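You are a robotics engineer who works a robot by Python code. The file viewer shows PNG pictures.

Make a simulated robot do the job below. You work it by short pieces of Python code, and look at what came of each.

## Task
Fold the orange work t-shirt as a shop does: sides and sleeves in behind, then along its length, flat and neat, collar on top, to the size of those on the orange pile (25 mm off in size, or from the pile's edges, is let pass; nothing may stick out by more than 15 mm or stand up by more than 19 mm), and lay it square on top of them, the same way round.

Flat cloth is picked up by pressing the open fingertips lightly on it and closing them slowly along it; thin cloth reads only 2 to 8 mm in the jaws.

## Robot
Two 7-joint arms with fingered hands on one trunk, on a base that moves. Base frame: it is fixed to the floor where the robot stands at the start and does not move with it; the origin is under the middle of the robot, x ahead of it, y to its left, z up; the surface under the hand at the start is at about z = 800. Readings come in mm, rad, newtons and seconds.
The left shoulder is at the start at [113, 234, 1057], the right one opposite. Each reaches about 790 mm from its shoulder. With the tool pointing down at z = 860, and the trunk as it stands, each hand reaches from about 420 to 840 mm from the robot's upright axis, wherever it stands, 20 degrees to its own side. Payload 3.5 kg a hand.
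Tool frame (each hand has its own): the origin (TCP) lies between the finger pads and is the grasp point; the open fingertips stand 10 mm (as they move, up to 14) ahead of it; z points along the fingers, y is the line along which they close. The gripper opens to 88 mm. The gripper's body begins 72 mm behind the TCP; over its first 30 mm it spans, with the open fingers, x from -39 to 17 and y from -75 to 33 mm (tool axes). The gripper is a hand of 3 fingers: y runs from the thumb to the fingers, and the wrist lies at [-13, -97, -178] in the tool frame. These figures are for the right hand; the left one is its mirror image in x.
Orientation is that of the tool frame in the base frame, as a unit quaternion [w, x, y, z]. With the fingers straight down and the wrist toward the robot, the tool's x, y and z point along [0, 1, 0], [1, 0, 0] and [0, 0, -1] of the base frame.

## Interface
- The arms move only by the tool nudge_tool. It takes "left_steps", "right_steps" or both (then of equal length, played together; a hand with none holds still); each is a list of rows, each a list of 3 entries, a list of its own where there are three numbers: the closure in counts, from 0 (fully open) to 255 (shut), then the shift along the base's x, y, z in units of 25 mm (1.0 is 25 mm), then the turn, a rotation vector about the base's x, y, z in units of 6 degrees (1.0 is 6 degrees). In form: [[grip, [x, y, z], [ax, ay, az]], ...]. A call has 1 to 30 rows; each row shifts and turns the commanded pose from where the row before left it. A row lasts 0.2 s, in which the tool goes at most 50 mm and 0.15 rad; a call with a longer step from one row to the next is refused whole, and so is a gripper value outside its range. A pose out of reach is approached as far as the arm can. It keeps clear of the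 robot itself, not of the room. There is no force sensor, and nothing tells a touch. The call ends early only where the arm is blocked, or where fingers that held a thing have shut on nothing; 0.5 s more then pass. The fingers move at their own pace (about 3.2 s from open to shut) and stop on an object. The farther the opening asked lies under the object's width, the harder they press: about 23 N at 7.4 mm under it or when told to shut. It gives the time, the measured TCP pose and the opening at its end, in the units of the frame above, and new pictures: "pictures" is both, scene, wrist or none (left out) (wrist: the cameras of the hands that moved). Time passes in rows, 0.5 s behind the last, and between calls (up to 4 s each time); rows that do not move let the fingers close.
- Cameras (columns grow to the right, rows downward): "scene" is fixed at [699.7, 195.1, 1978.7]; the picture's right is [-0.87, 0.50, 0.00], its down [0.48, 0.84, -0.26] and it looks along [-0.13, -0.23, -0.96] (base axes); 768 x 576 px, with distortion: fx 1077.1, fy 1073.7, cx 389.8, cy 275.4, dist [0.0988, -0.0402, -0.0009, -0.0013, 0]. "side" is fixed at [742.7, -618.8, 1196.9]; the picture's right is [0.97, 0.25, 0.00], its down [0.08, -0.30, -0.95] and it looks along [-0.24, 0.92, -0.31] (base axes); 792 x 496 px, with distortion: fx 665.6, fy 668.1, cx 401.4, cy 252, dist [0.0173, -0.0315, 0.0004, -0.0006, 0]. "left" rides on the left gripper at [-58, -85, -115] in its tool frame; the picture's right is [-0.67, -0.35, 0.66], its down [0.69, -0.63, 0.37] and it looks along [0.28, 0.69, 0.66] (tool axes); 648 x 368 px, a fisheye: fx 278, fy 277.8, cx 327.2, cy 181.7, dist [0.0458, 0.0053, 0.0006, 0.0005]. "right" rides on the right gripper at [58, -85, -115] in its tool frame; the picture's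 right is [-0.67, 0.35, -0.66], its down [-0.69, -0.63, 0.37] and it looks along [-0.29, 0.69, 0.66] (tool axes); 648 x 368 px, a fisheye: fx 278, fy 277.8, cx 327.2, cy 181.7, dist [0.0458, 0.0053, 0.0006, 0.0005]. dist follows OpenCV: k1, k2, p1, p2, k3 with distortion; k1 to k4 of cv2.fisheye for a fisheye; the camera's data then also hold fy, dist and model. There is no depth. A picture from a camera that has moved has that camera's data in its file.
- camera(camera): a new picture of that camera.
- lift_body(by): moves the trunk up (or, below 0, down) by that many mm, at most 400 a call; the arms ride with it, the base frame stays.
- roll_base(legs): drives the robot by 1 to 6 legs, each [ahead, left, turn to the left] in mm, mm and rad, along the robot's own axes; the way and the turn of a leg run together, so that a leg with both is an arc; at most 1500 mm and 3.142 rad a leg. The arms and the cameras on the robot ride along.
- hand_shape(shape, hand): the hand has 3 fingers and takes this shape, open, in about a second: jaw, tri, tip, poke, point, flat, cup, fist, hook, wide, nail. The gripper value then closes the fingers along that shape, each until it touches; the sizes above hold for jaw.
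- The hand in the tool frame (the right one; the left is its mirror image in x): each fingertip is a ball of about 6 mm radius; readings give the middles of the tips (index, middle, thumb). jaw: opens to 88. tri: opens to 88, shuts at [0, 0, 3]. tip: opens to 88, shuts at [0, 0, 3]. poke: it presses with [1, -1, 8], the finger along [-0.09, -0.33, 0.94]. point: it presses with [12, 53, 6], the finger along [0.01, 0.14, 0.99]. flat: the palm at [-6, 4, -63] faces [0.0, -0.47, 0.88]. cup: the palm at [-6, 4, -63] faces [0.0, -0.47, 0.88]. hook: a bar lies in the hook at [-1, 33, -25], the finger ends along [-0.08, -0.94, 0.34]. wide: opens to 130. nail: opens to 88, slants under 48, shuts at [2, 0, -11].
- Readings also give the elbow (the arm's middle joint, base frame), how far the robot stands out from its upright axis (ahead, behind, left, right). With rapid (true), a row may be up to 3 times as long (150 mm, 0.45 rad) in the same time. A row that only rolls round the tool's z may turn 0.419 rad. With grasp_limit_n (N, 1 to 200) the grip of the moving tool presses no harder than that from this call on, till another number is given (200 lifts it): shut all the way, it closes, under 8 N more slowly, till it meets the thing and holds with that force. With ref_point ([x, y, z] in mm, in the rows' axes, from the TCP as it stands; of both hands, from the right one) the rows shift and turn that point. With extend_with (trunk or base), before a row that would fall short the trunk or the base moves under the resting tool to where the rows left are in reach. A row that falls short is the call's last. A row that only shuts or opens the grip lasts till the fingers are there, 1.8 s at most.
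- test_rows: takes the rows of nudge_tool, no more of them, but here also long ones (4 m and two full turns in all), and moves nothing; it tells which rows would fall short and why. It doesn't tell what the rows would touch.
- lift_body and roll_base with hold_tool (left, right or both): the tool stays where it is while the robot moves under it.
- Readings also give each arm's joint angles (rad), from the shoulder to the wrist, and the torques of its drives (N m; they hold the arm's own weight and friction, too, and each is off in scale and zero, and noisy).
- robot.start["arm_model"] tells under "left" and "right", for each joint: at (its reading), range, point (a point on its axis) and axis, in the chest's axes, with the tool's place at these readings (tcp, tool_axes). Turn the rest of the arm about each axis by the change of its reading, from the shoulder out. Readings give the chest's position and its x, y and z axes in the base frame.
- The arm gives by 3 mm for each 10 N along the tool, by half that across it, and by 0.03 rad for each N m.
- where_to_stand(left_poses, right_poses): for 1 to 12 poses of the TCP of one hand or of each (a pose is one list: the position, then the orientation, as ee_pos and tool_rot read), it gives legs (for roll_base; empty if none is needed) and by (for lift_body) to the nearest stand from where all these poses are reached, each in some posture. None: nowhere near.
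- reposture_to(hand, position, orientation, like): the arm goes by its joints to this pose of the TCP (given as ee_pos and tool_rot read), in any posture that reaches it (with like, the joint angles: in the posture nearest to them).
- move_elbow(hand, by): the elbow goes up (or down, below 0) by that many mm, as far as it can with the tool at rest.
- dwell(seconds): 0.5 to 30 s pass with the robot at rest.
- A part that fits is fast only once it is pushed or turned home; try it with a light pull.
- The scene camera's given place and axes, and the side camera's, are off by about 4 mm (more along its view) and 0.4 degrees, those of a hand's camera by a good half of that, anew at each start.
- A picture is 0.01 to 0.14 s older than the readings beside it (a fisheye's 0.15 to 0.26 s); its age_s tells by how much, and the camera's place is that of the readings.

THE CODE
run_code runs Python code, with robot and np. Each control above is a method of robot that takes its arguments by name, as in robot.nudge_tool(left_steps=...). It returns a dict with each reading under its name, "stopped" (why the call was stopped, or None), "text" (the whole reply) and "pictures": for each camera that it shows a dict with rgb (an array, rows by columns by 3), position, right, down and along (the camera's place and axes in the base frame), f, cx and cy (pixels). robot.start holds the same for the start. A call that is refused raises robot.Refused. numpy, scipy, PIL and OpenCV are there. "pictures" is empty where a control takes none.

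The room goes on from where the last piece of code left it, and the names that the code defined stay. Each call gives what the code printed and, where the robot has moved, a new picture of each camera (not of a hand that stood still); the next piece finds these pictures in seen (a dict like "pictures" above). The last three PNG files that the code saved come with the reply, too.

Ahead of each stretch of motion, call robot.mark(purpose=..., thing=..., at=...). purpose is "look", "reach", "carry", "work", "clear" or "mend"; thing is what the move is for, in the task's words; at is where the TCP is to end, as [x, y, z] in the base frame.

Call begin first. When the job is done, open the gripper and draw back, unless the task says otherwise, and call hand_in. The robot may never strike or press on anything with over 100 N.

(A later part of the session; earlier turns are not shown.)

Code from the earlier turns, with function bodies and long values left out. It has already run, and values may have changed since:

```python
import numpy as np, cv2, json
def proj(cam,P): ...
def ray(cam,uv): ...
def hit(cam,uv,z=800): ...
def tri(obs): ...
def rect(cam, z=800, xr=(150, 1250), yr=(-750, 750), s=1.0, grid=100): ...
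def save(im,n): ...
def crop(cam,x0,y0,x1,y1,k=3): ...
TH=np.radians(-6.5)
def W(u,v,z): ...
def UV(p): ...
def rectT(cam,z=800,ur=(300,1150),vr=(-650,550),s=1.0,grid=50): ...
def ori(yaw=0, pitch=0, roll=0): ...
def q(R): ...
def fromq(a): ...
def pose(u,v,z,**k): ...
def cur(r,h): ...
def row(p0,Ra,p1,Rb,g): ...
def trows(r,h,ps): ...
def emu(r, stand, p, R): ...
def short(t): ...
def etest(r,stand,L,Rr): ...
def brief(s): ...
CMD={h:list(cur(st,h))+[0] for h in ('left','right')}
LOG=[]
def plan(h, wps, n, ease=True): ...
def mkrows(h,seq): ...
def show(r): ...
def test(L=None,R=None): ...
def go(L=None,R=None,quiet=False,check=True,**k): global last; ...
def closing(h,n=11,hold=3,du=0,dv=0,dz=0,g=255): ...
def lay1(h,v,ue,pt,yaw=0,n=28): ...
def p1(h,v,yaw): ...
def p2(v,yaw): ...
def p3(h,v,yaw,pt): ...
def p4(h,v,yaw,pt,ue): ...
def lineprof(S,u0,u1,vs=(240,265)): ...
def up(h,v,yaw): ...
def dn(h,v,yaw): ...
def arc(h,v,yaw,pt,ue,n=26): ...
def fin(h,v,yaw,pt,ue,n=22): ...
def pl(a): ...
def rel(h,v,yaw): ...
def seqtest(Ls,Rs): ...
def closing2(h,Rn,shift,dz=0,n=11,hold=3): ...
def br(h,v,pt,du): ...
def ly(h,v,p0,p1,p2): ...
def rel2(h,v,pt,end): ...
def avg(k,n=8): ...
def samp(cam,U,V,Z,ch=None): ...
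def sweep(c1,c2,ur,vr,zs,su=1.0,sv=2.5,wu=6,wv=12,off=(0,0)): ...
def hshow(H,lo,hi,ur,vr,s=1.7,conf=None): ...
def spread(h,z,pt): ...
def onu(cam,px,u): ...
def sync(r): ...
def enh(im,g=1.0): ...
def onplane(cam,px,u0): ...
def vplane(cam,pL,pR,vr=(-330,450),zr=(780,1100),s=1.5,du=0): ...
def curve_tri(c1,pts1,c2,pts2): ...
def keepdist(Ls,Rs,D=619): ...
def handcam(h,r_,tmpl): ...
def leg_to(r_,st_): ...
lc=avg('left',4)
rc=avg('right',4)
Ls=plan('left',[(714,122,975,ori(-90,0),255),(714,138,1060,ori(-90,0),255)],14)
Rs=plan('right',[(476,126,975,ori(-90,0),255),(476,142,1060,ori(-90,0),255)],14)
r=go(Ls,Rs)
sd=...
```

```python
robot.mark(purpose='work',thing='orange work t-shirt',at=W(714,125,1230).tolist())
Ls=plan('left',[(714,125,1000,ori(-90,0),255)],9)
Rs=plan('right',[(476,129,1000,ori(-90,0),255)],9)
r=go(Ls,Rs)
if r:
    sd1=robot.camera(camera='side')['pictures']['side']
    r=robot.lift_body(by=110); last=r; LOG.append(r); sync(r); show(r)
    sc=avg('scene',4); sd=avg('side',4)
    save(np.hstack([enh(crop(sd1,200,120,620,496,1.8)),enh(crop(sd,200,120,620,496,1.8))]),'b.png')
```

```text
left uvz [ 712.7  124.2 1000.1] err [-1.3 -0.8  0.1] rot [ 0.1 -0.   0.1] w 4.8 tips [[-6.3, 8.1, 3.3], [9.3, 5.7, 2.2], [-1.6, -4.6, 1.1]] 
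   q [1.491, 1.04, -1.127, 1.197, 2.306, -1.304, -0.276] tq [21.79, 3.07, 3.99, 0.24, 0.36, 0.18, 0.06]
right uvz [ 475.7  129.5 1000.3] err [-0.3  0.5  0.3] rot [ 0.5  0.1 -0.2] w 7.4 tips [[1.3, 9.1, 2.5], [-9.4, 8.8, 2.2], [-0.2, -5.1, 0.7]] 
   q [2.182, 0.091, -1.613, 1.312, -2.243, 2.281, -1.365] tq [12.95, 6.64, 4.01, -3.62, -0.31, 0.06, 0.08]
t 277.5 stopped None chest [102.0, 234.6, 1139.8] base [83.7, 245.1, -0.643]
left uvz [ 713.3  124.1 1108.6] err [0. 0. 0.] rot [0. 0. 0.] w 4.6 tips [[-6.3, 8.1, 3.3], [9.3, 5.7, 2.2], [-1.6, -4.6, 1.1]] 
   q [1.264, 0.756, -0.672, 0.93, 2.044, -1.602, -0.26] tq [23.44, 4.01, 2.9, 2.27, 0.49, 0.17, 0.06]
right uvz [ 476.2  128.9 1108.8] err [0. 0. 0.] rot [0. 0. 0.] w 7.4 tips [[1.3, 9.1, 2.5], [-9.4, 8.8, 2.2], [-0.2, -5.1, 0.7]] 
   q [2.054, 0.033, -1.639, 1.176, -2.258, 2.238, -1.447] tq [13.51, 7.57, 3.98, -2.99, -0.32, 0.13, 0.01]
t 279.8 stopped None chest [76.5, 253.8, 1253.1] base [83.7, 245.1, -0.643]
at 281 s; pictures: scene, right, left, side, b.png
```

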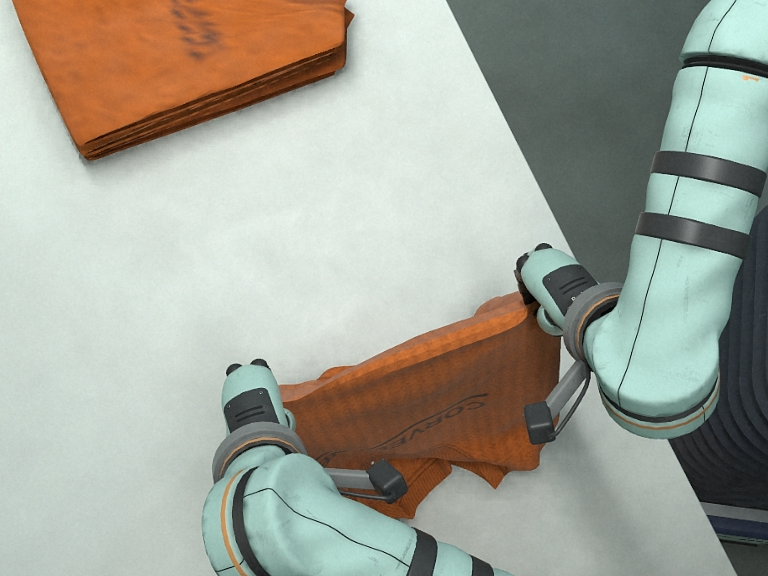

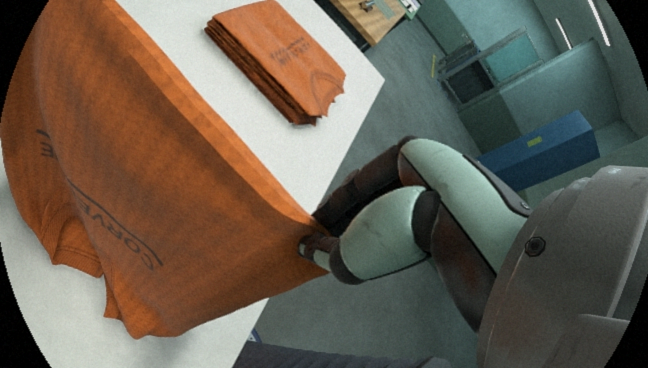

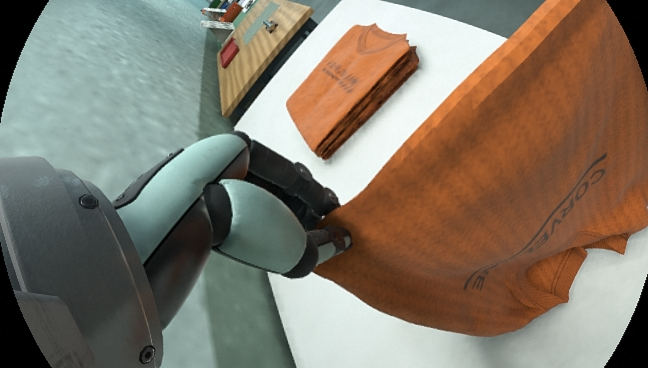

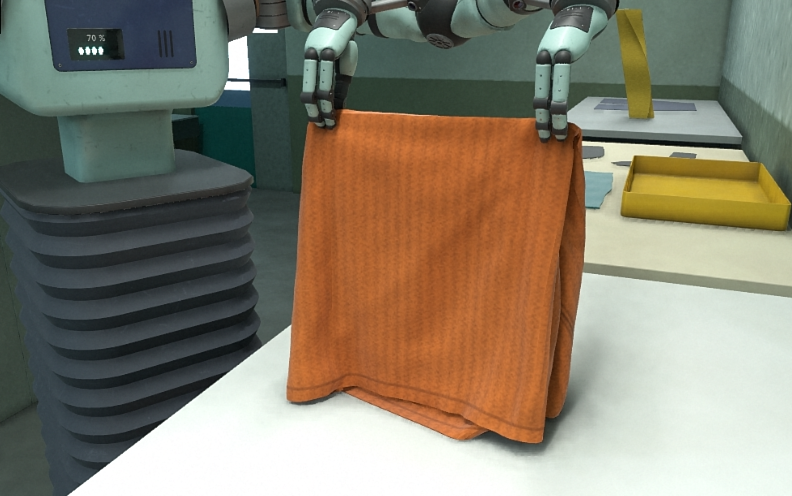

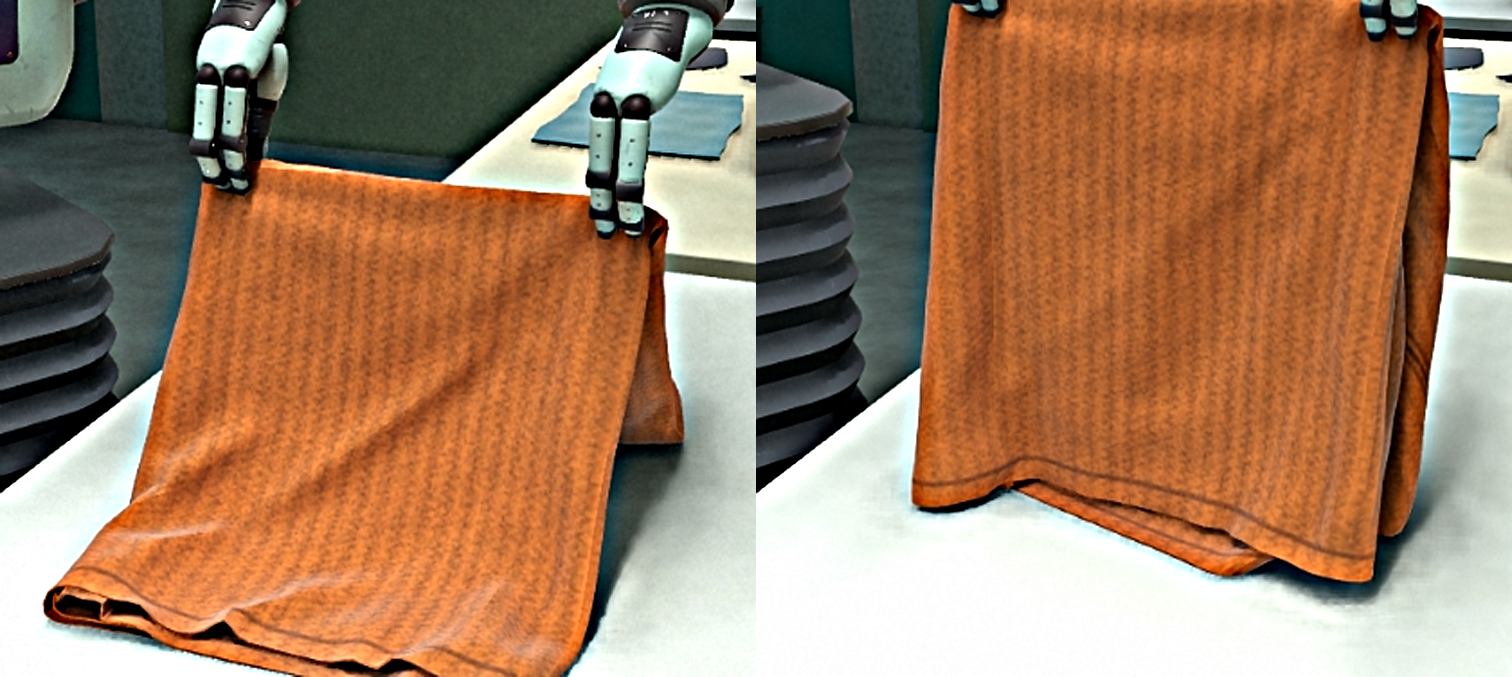

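```python
r=robot.lift_body(by=115); last=r; LOG.append(r); sync(r); show(r)
sc=avg('scene',4); sd=avg('side',6); lc=avg('left',4); rc=avg('right',4)
save(enh(crop(sd,240,0,640,420,2.6)),'b.png')
```

```text
left uvz [ 714.   124.1 1222.6] err [0. 0. 0.] rot [0. 0. 0.] w 4.6 tips [[-6.3, 8.1, 3.3], [9.3, 5.7, 2.2], [-1.6, -4.6, 1.1]] 
   q [1.216, 0.599, -0.407, 0.782, 1.85, -1.744, -0.291] tq [24.44, 3.56, 1.92, 3.85, 0.53, 0.22, 0.09]
right uvz [ 476.9  129.2 1223.5] err [0. 0. 0.] rot [0. 0. 0.] w 7.4 tips [[1.3, 9.1, 2.5], [-9.4, 8.8, 2.2], [-0.2, -5.1, 0.7]] 
   q [2.004, 0.002, -1.655, 1.108, -2.253, 2.211, -1.48] tq [13.76, 7.2, 4.2, -3.37, -0.3, 0.11, 0.03]
t 282.9 stopped None chest [66.5, 261.5, 1370.0] base [83.7, 245.1, -0.643]
at 284 s; pictures: scene, right, left, side, b.png
```

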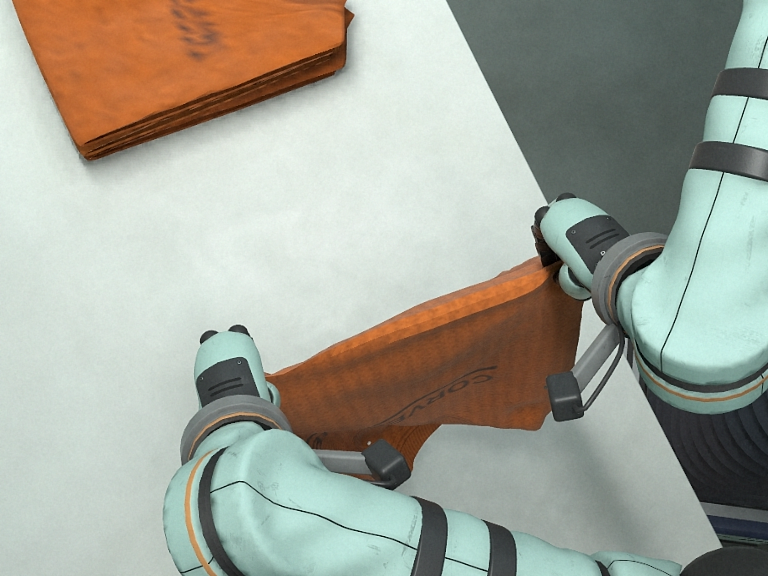

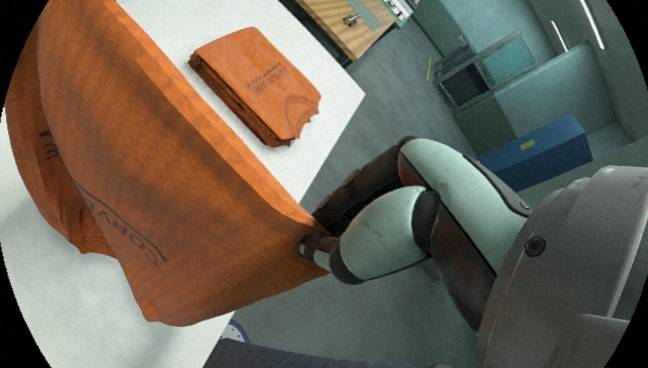

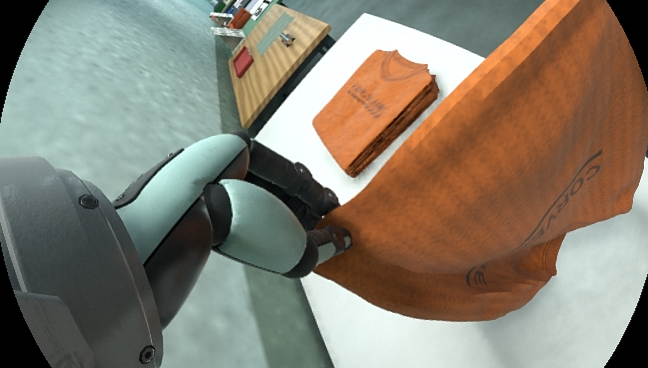

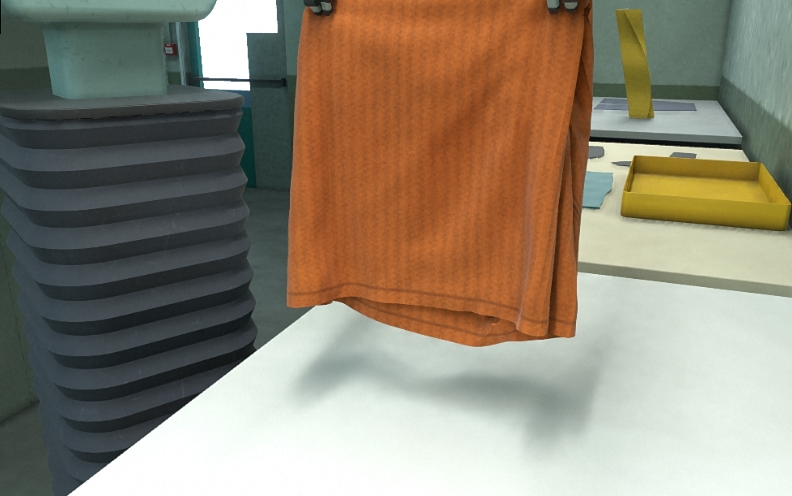

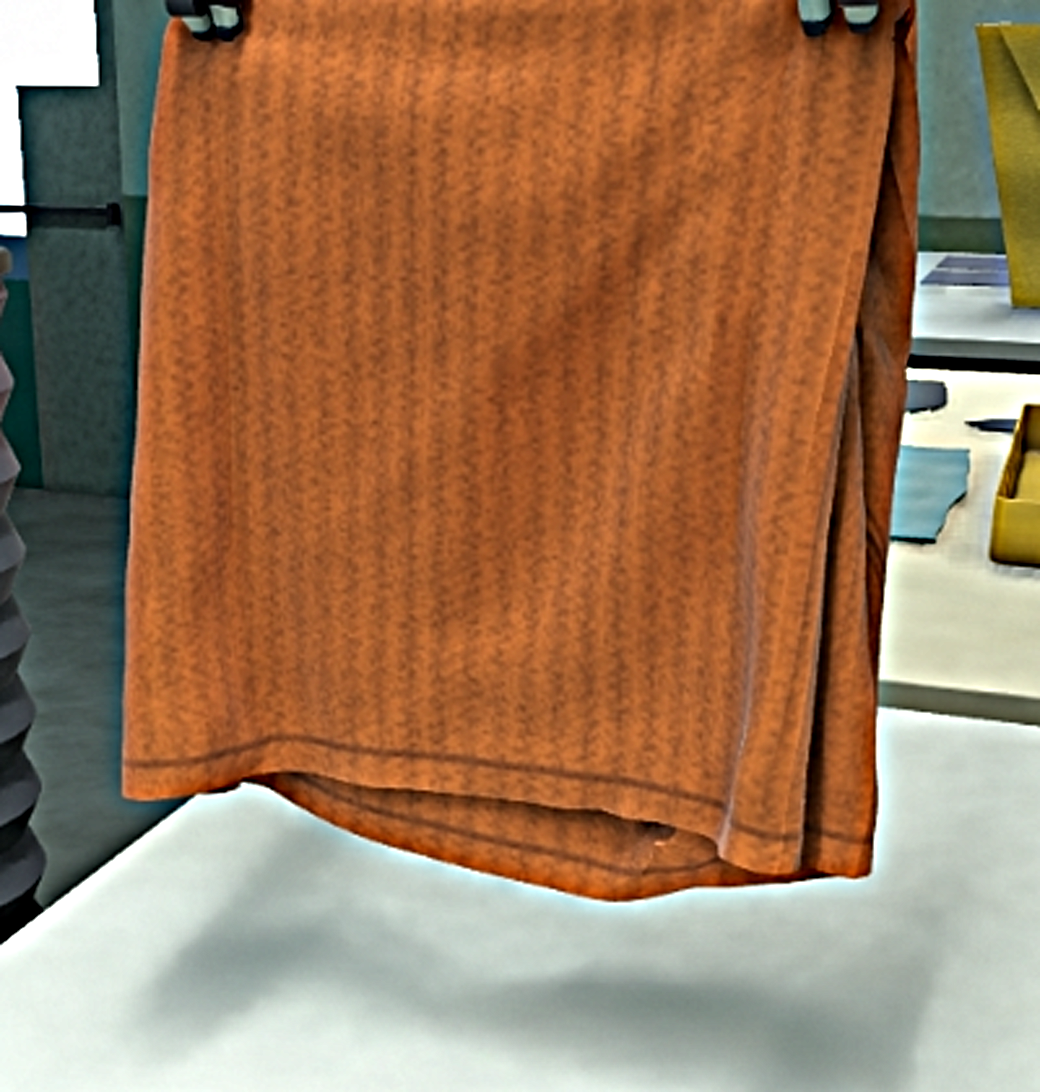

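```python
sd=avg('side',12); sc=avg('scene',8); lc=avg('left',8)
save(enh(crop(sd,440,200,610,370,6)),'a.png')
save(enh(crop(sc,230,230,600,520,3.3)),'b.png')
save(enh(crop(lc,300,100,648,368,3.5)),'c.png')
def onv(cam,px,v0):
    d=UV(ray(cam,px)); o=UV(cam['position']); t=(v0-o[1])/d[:,1]; return o+d*t[:,None]
for v0 in (90,125,160): print(v0,onv(sd,[(287,306),(333,301),(520,331),(548,335),(577,337),(478,347),(592,10),(300,10)],v0).round(0).tolist())
```

```text
90 [[423.0, 90.0, 896.0], [484.0, 90.0, 911.0], [696.0, 90.0, 910.0], [724.0, 90.0, 911.0], [752.0, 90.0, 913.0], [653.0, 90.0, 885.0], [740.0, 90.0, 1216.0], [458.0, 90.0, 1219.0]]
125 [[402.0, 125.0, 879.0], [465.0, 125.0, 895.0], [690.0, 125.0, 894.0], [719.0, 125.0, 894.0], [749.0, 125.0, 897.0], [644.0, 125.0, 867.0], [737.0, 125.0, 1217.0], [438.0, 125.0, 1220.0]]
160 [[380.0, 160.0, 862.0], [447.0, 160.0, 879.0], [683.0, 160.0, 878.0], [715.0, 160.0, 878.0], [746.0, 160.0, 881.0], [635.0, 160.0, 849.0], [733.0, 160.0, 1218.0], [419.0, 160.0, 1221.0]]
at 284 s; pictures: a.png, b.png, c.png
```

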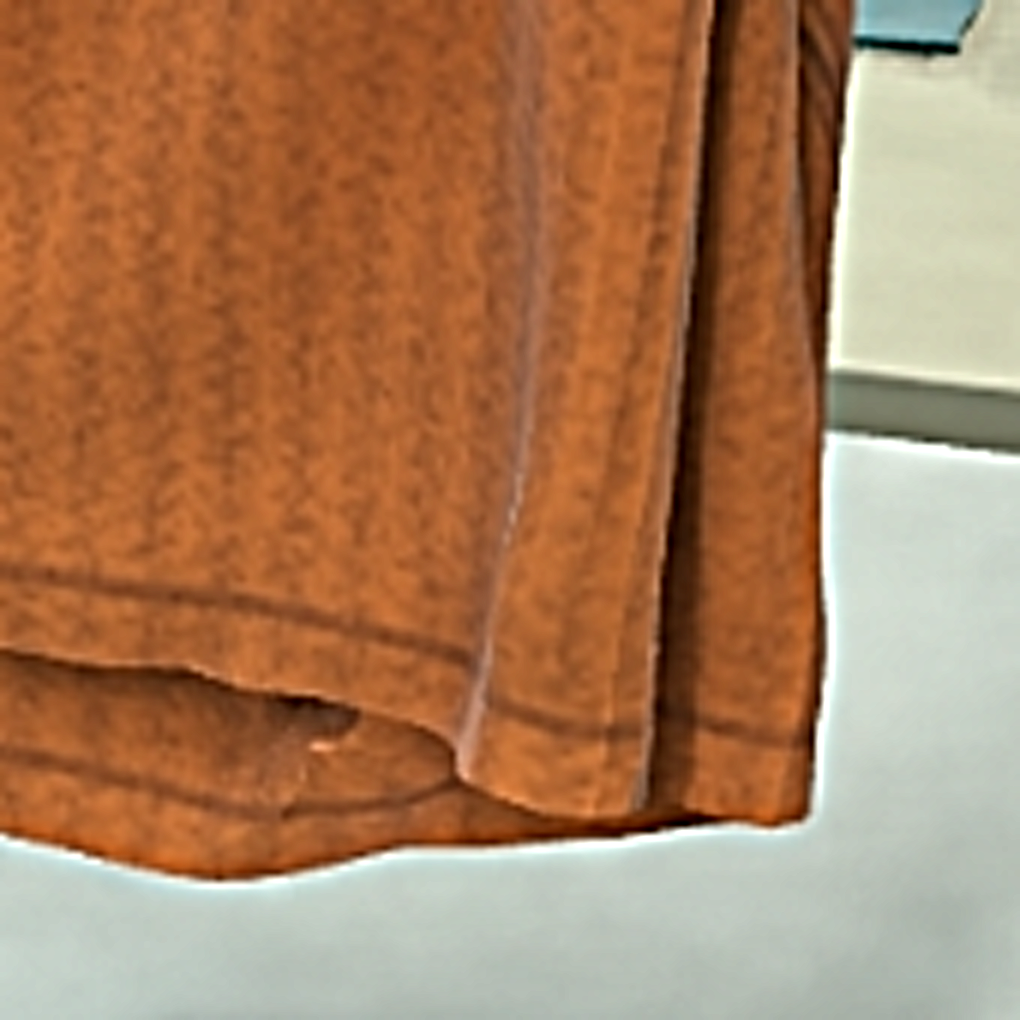

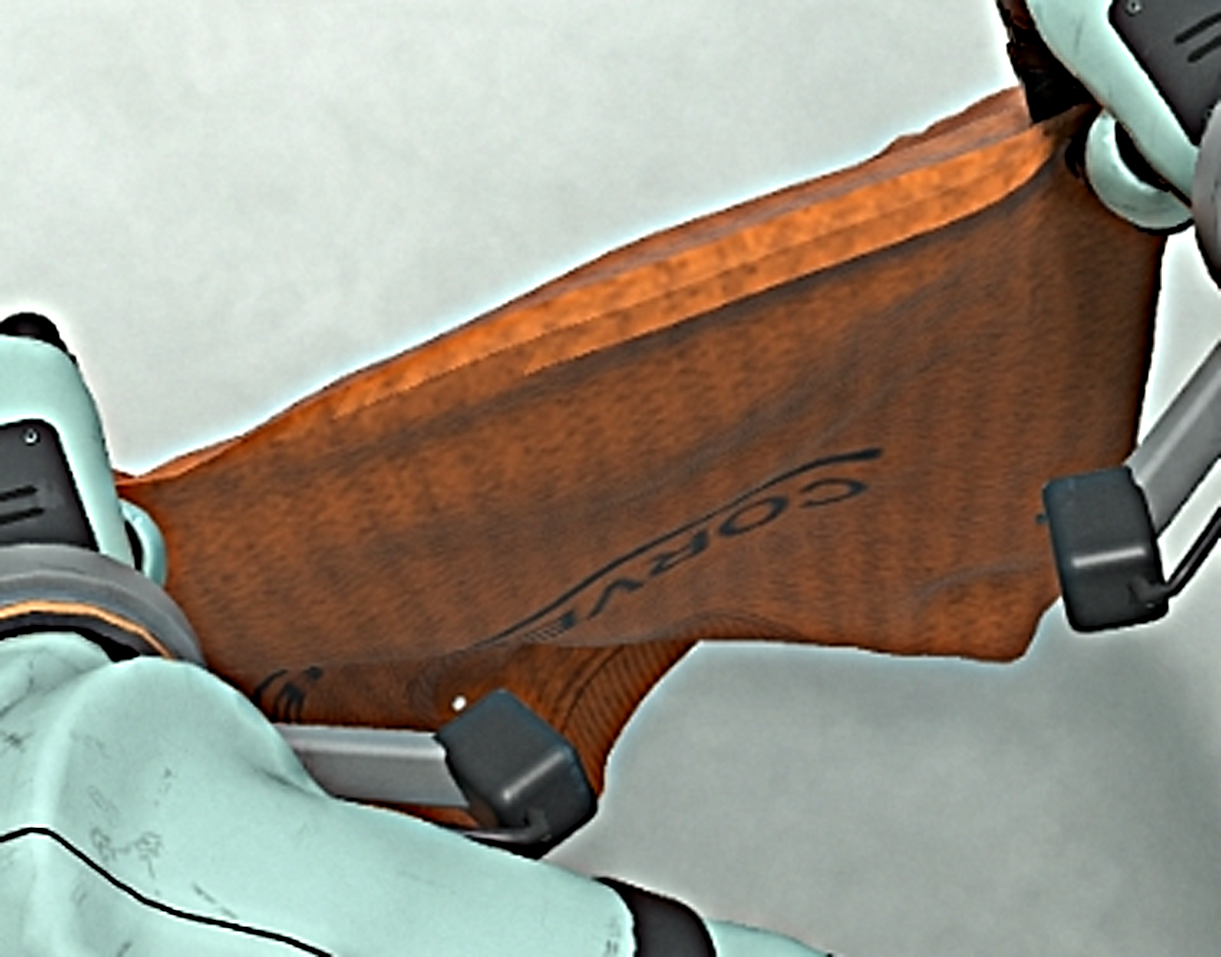

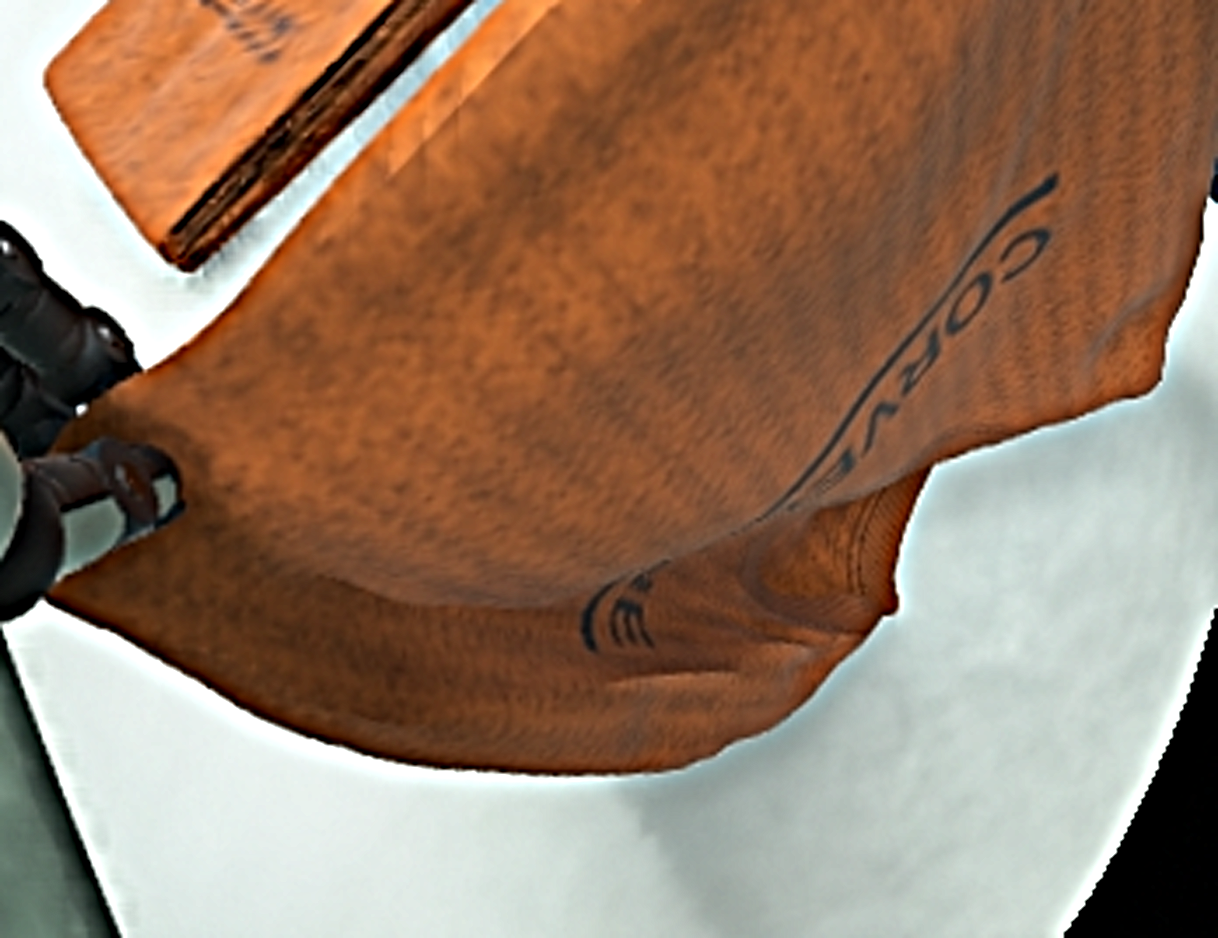

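```python
rc=avg('right',8)
ur,vr=(400,870),(-640,-230)
save(np.hstack([rectT(c,846,ur,vr,1.5) for c in (lc,rc)]),'a.png')
save(np.hstack([rectT(c,846,ur,vr,1.5) for c in (sc,robot.start['pictures']['right'])]),'b.png')
```

```text
at 284 s; pictures: a.png, b.png
```

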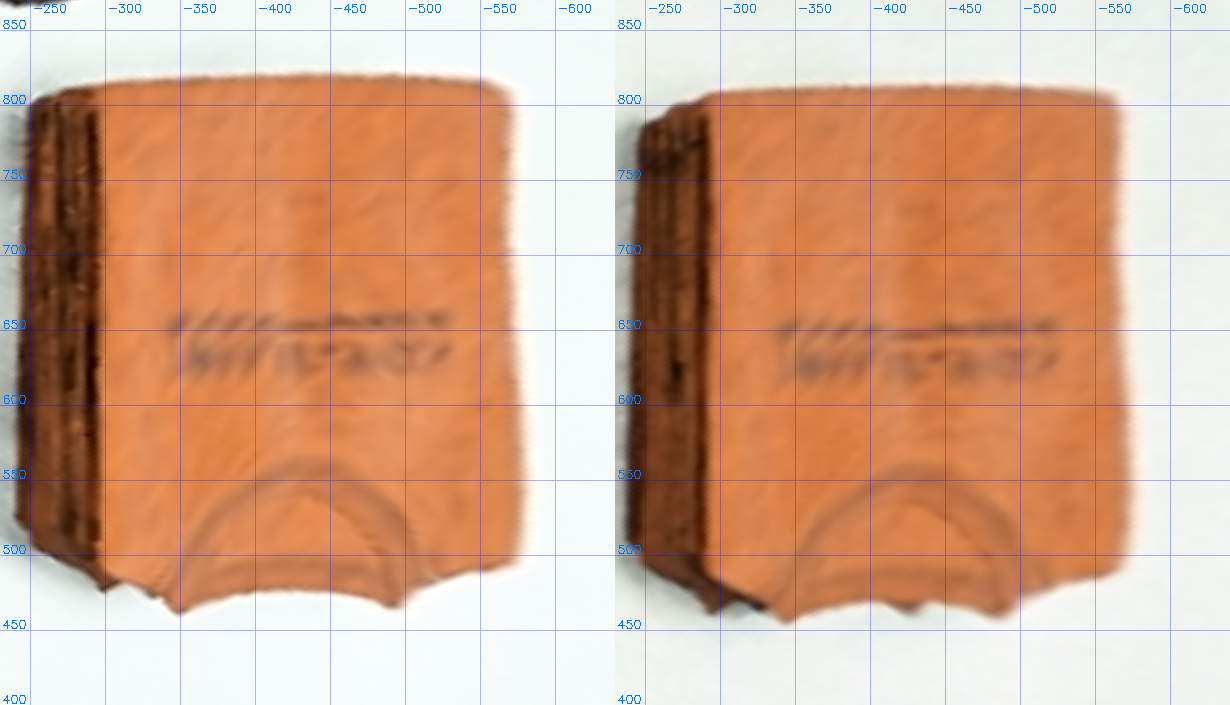

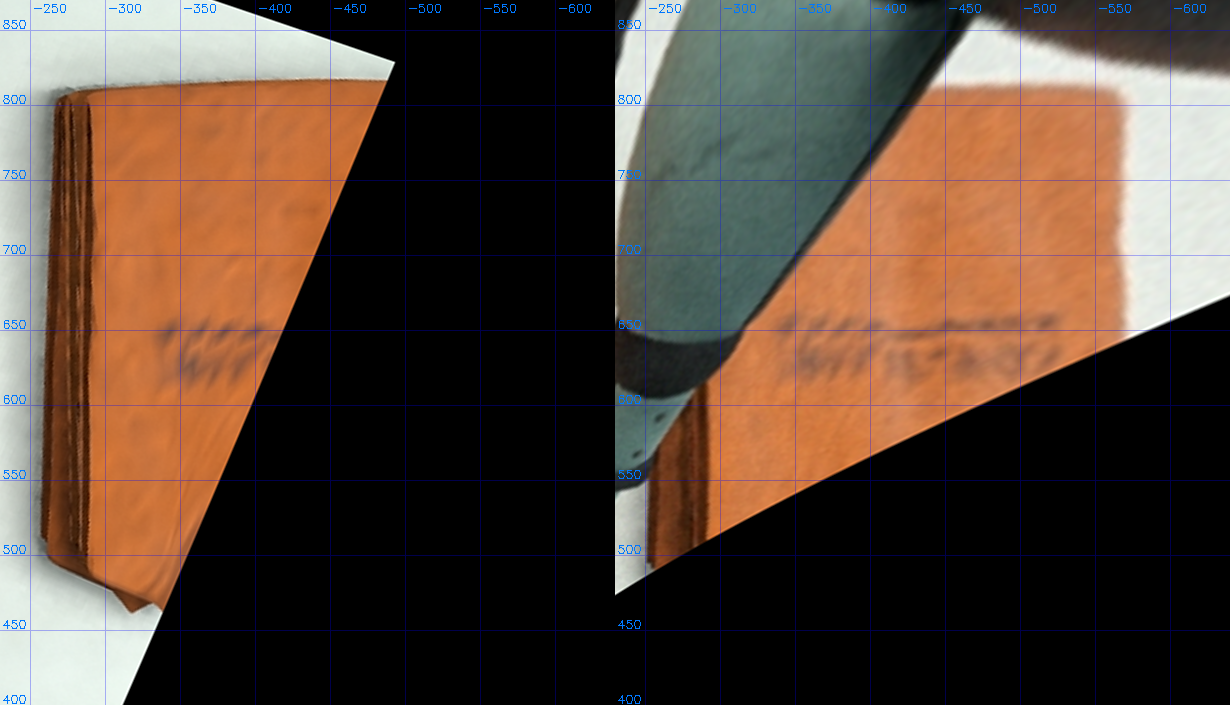

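```python
def pair(path,half=119):
    # path: list of (u,v,z,yaw,pitch) of the middle between the hands
    Ls=[];Rs=[]
    for (u,v,z,yaw,pit) in path:
        a=np.radians(yaw); d=np.array([-np.sin(a),np.cos(a)])*half; R=ori(yaw,pit)
        Ls.append((W(u+d[0],v+d[1],z),R,255)); Rs.append((W(u-d[0],v-d[1],z),R,255))
    return Ls,Rs
def smooth(n):
    t=np.arange(1,n+1)/n; return t*t*(3-2*t)
a=UV(CMD['left'][0]); b=UV(CMD['right'][0]); m=(a+b)/2; y0=np.degrees(np.arctan2(-(a[0]-b[0]),a[1]-b[1])); print(m,y0,np.linalg.norm(a-b))
bx,by,bh=last['robot x, y, heading']; B=UV(np.array([bx,by,0])); hy=np.degrees(bh-TH)
for ahead,pit in ((410,-10),(430,-10),(450,-10)):
    c=B[:2]+ahead*np.array([np.cos(np.radians(hy)),np.sin(np.radians(hy))])
    path=[(m[0]+(c[0]-m[0])*f,m[1]+(c[1]-m[1])*f,m[2],y0+(hy-y0)*f,pit*f) for f in smooth(22)]
    Ls,Rs=pair(path,118.8)
    t=test(Ls,Rs); print(ahead,t)
    if 'every row is in reach' in t: break
```

```text
[ 595.4878167   126.67542251 1223.05      ] -91.23034700635259 237.1569522489273
410 every row is in reach |
at 284 s; pictures: scene, side
```

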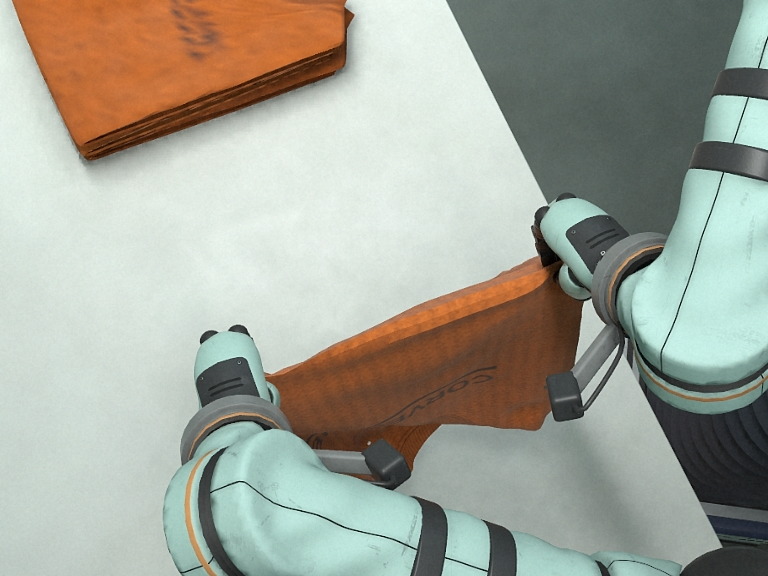

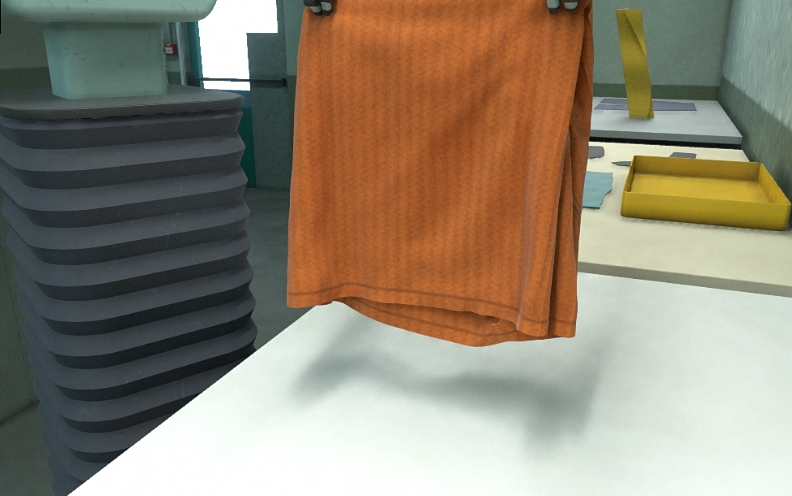

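```python
robot.mark(purpose='carry',thing='orange work t-shirt',at=Ls[-1][0].tolist())
r=go(Ls,Rs)
sc=avg('scene',4); sd=avg('side',8); lc=avg('left',4); rc=avg('right',4)
save(enh(crop(sd,60,0,460,440,2.6)),'b.png')
```

```text
left uvz [ 466.9  146.7 1225.4] err [-2.4 -1.7  2.4] rot [0.2 0.2 0.3] w 4.6 tips [[-6.3, 8.1, 3.3], [9.3, 5.7, 2.2], [-0.1, -4.2, -0.6]] 
   q [1.246, 0.918, -0.963, 2.147, 1.841, -2.089, 2.101] tq [17.6, 2.18, 3.82, 0.3, -0.27, -0.09, 0.08]
right uvz [ 347.5  -56.9 1225.2] err [-1.8 -0.3  2.2] rot [ 0.2  0.1 -0.1] w 6.7 tips [[1.3, 9.1, 2.5], [-10.4, 7.7, 1.9], [2.3, -4.8, 0.9]] 
   q [1.752, 1.066, -1.576, 2.162, -2.262, 1.482, -2.035] tq [13.14, 1.95, 5.32, -1.89, -0.37, -0.17, 0.0]
t 289.3 stopped None chest [63.9, 260.3, 1369.4] base [83.7, 245.1, -0.643]
at 290 s; pictures: scene, right, left, side, b.png
```

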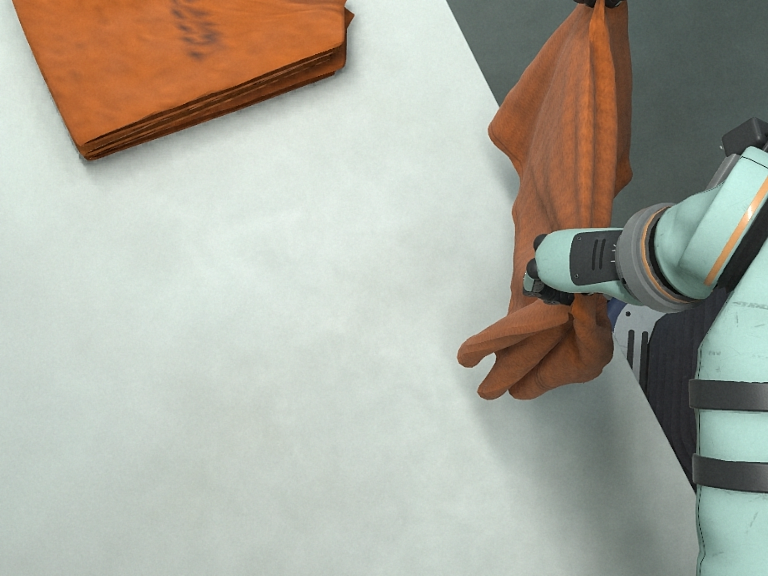

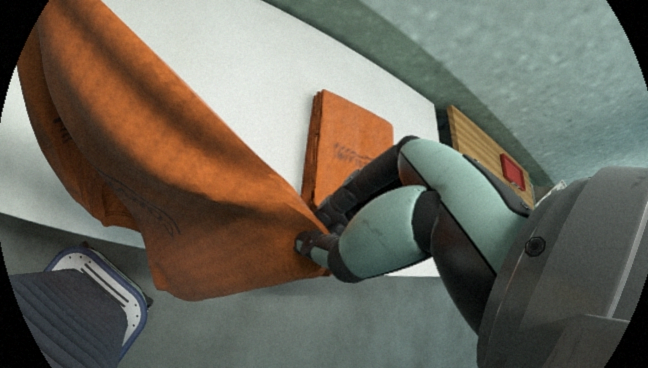

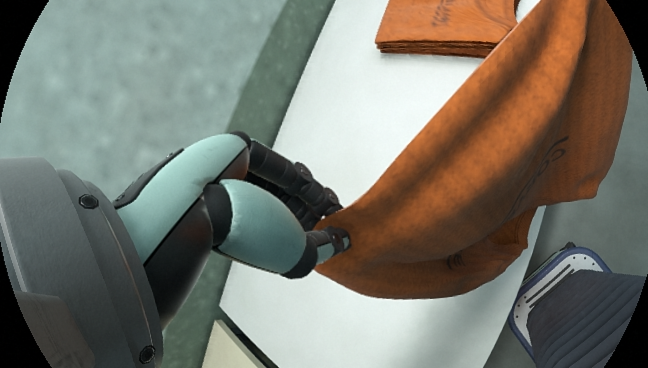

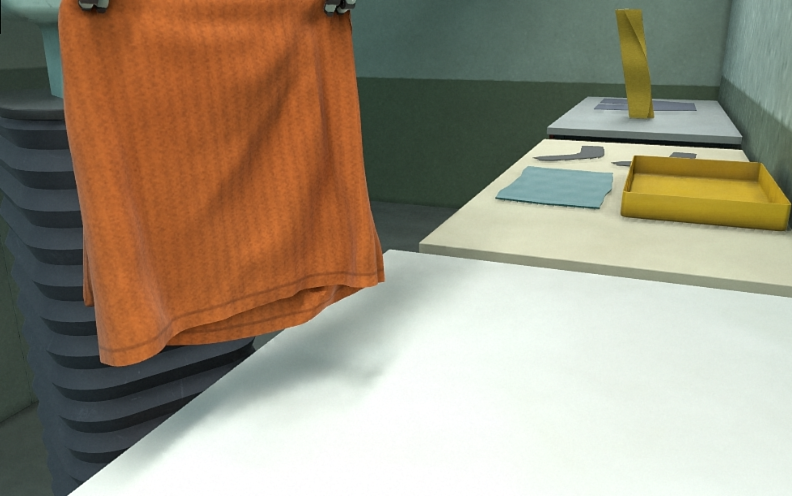

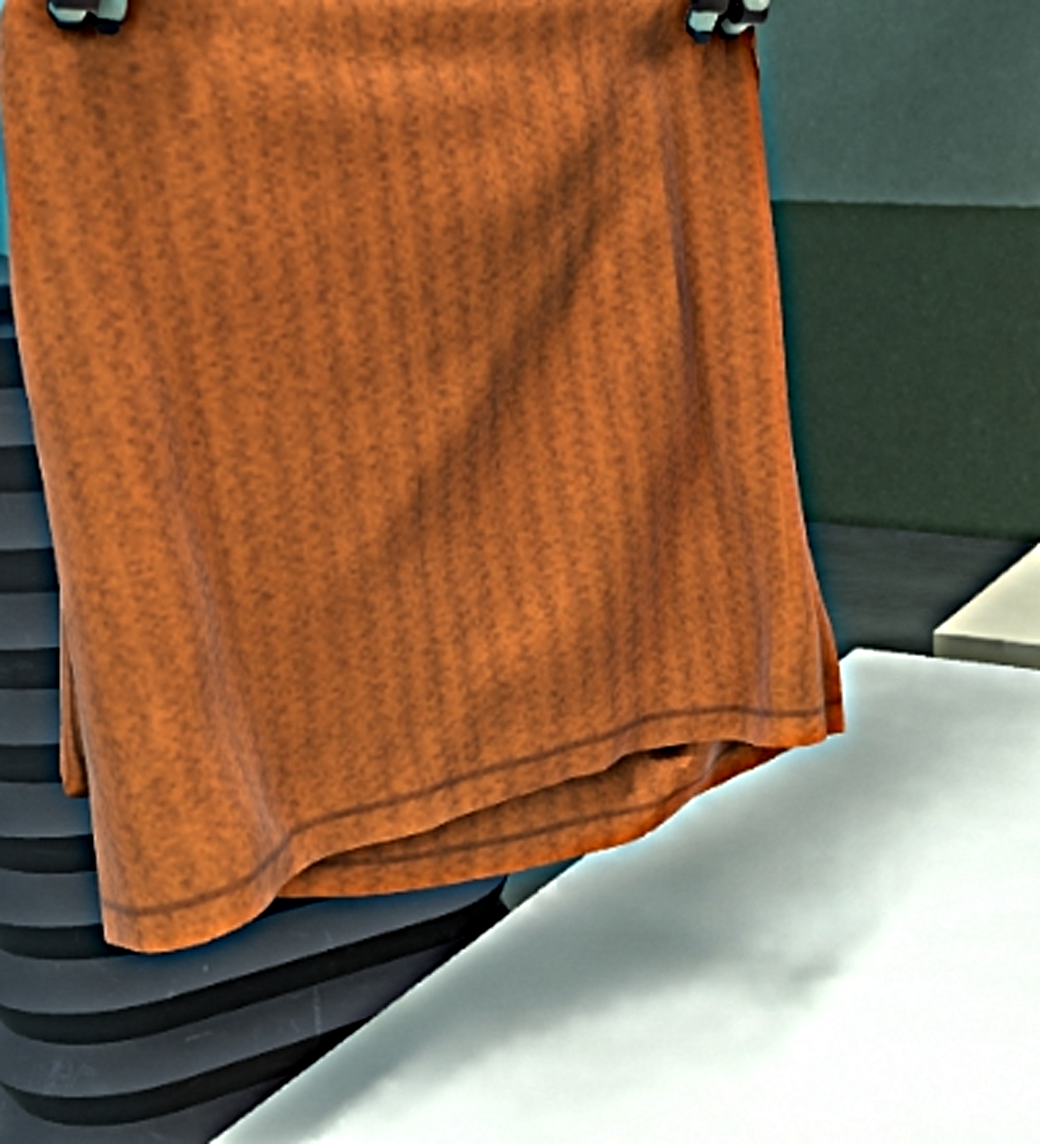

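```python
sc=avg('scene',10); sd=avg('side',10)
save(enh(crop(sc,440,260,640,420,6)),'a.png')
save(enh(crop(sc,440,0,680,280,4)),'b.png')
save(enh(crop(sd,240,200,400,360,6)),'c.png')
for name,a,b in [('lobe1',(460,358),(378,283)),('lobe2',(483,396),(384,281)),('near hem corner',(489,132),(103,364))]:
    p,e=tri([(sc,a),(sd,b)]); print(name,UV(p).round(1),e)
show(last)
```

```text
lobe1 [528.5 114.8 930.4] [[0.1, -0.2], [0.1, 0.0]]
lobe2 [520.2 156.1 916.9] [[1.3, -1.3], [1.4, 0.3]]
near hem corner [ 377.9 -114.3  907.3] [[9.2, -17.2], [23.7, 5.2]]
left uvz [ 466.9  146.7 1225.4] err [-2.4 -1.7  2.4] rot [0.2 0.2 0.3] w 4.6 tips [[-6.3, 8.1, 3.3], [9.3, 5.7, 2.2], [-0.1, -4.2, -0.6]] 
   q [1.246, 0.918, -0.963, 2.147, 1.841, -2.089, 2.101] tq [17.6, 2.18, 3.82, 0.3, -0.27, -0.09, 0.08]
right uvz [ 347.5  -56.9 1225.2] err [-1.8 -0.3  2.2] rot [ 0.2  0.1 -0.1] w 6.7 tips [[1.3, 9.1, 2.5], [-10.4, 7.7, 1.9], [2.3, -4.8, 0.9]] 
   q [1.752, 1.066, -1.576, 2.162, -2.262, 1.482, -2.035] tq [13.14, 1.95, 5.32, -1.89, -0.37, -0.17, 0.0]
t 289.3 stopped None chest [63.9, 260.3, 1369.4] base [83.7, 245.1, -0.643]
at 290 s; pictures: a.png, b.png, c.png
```

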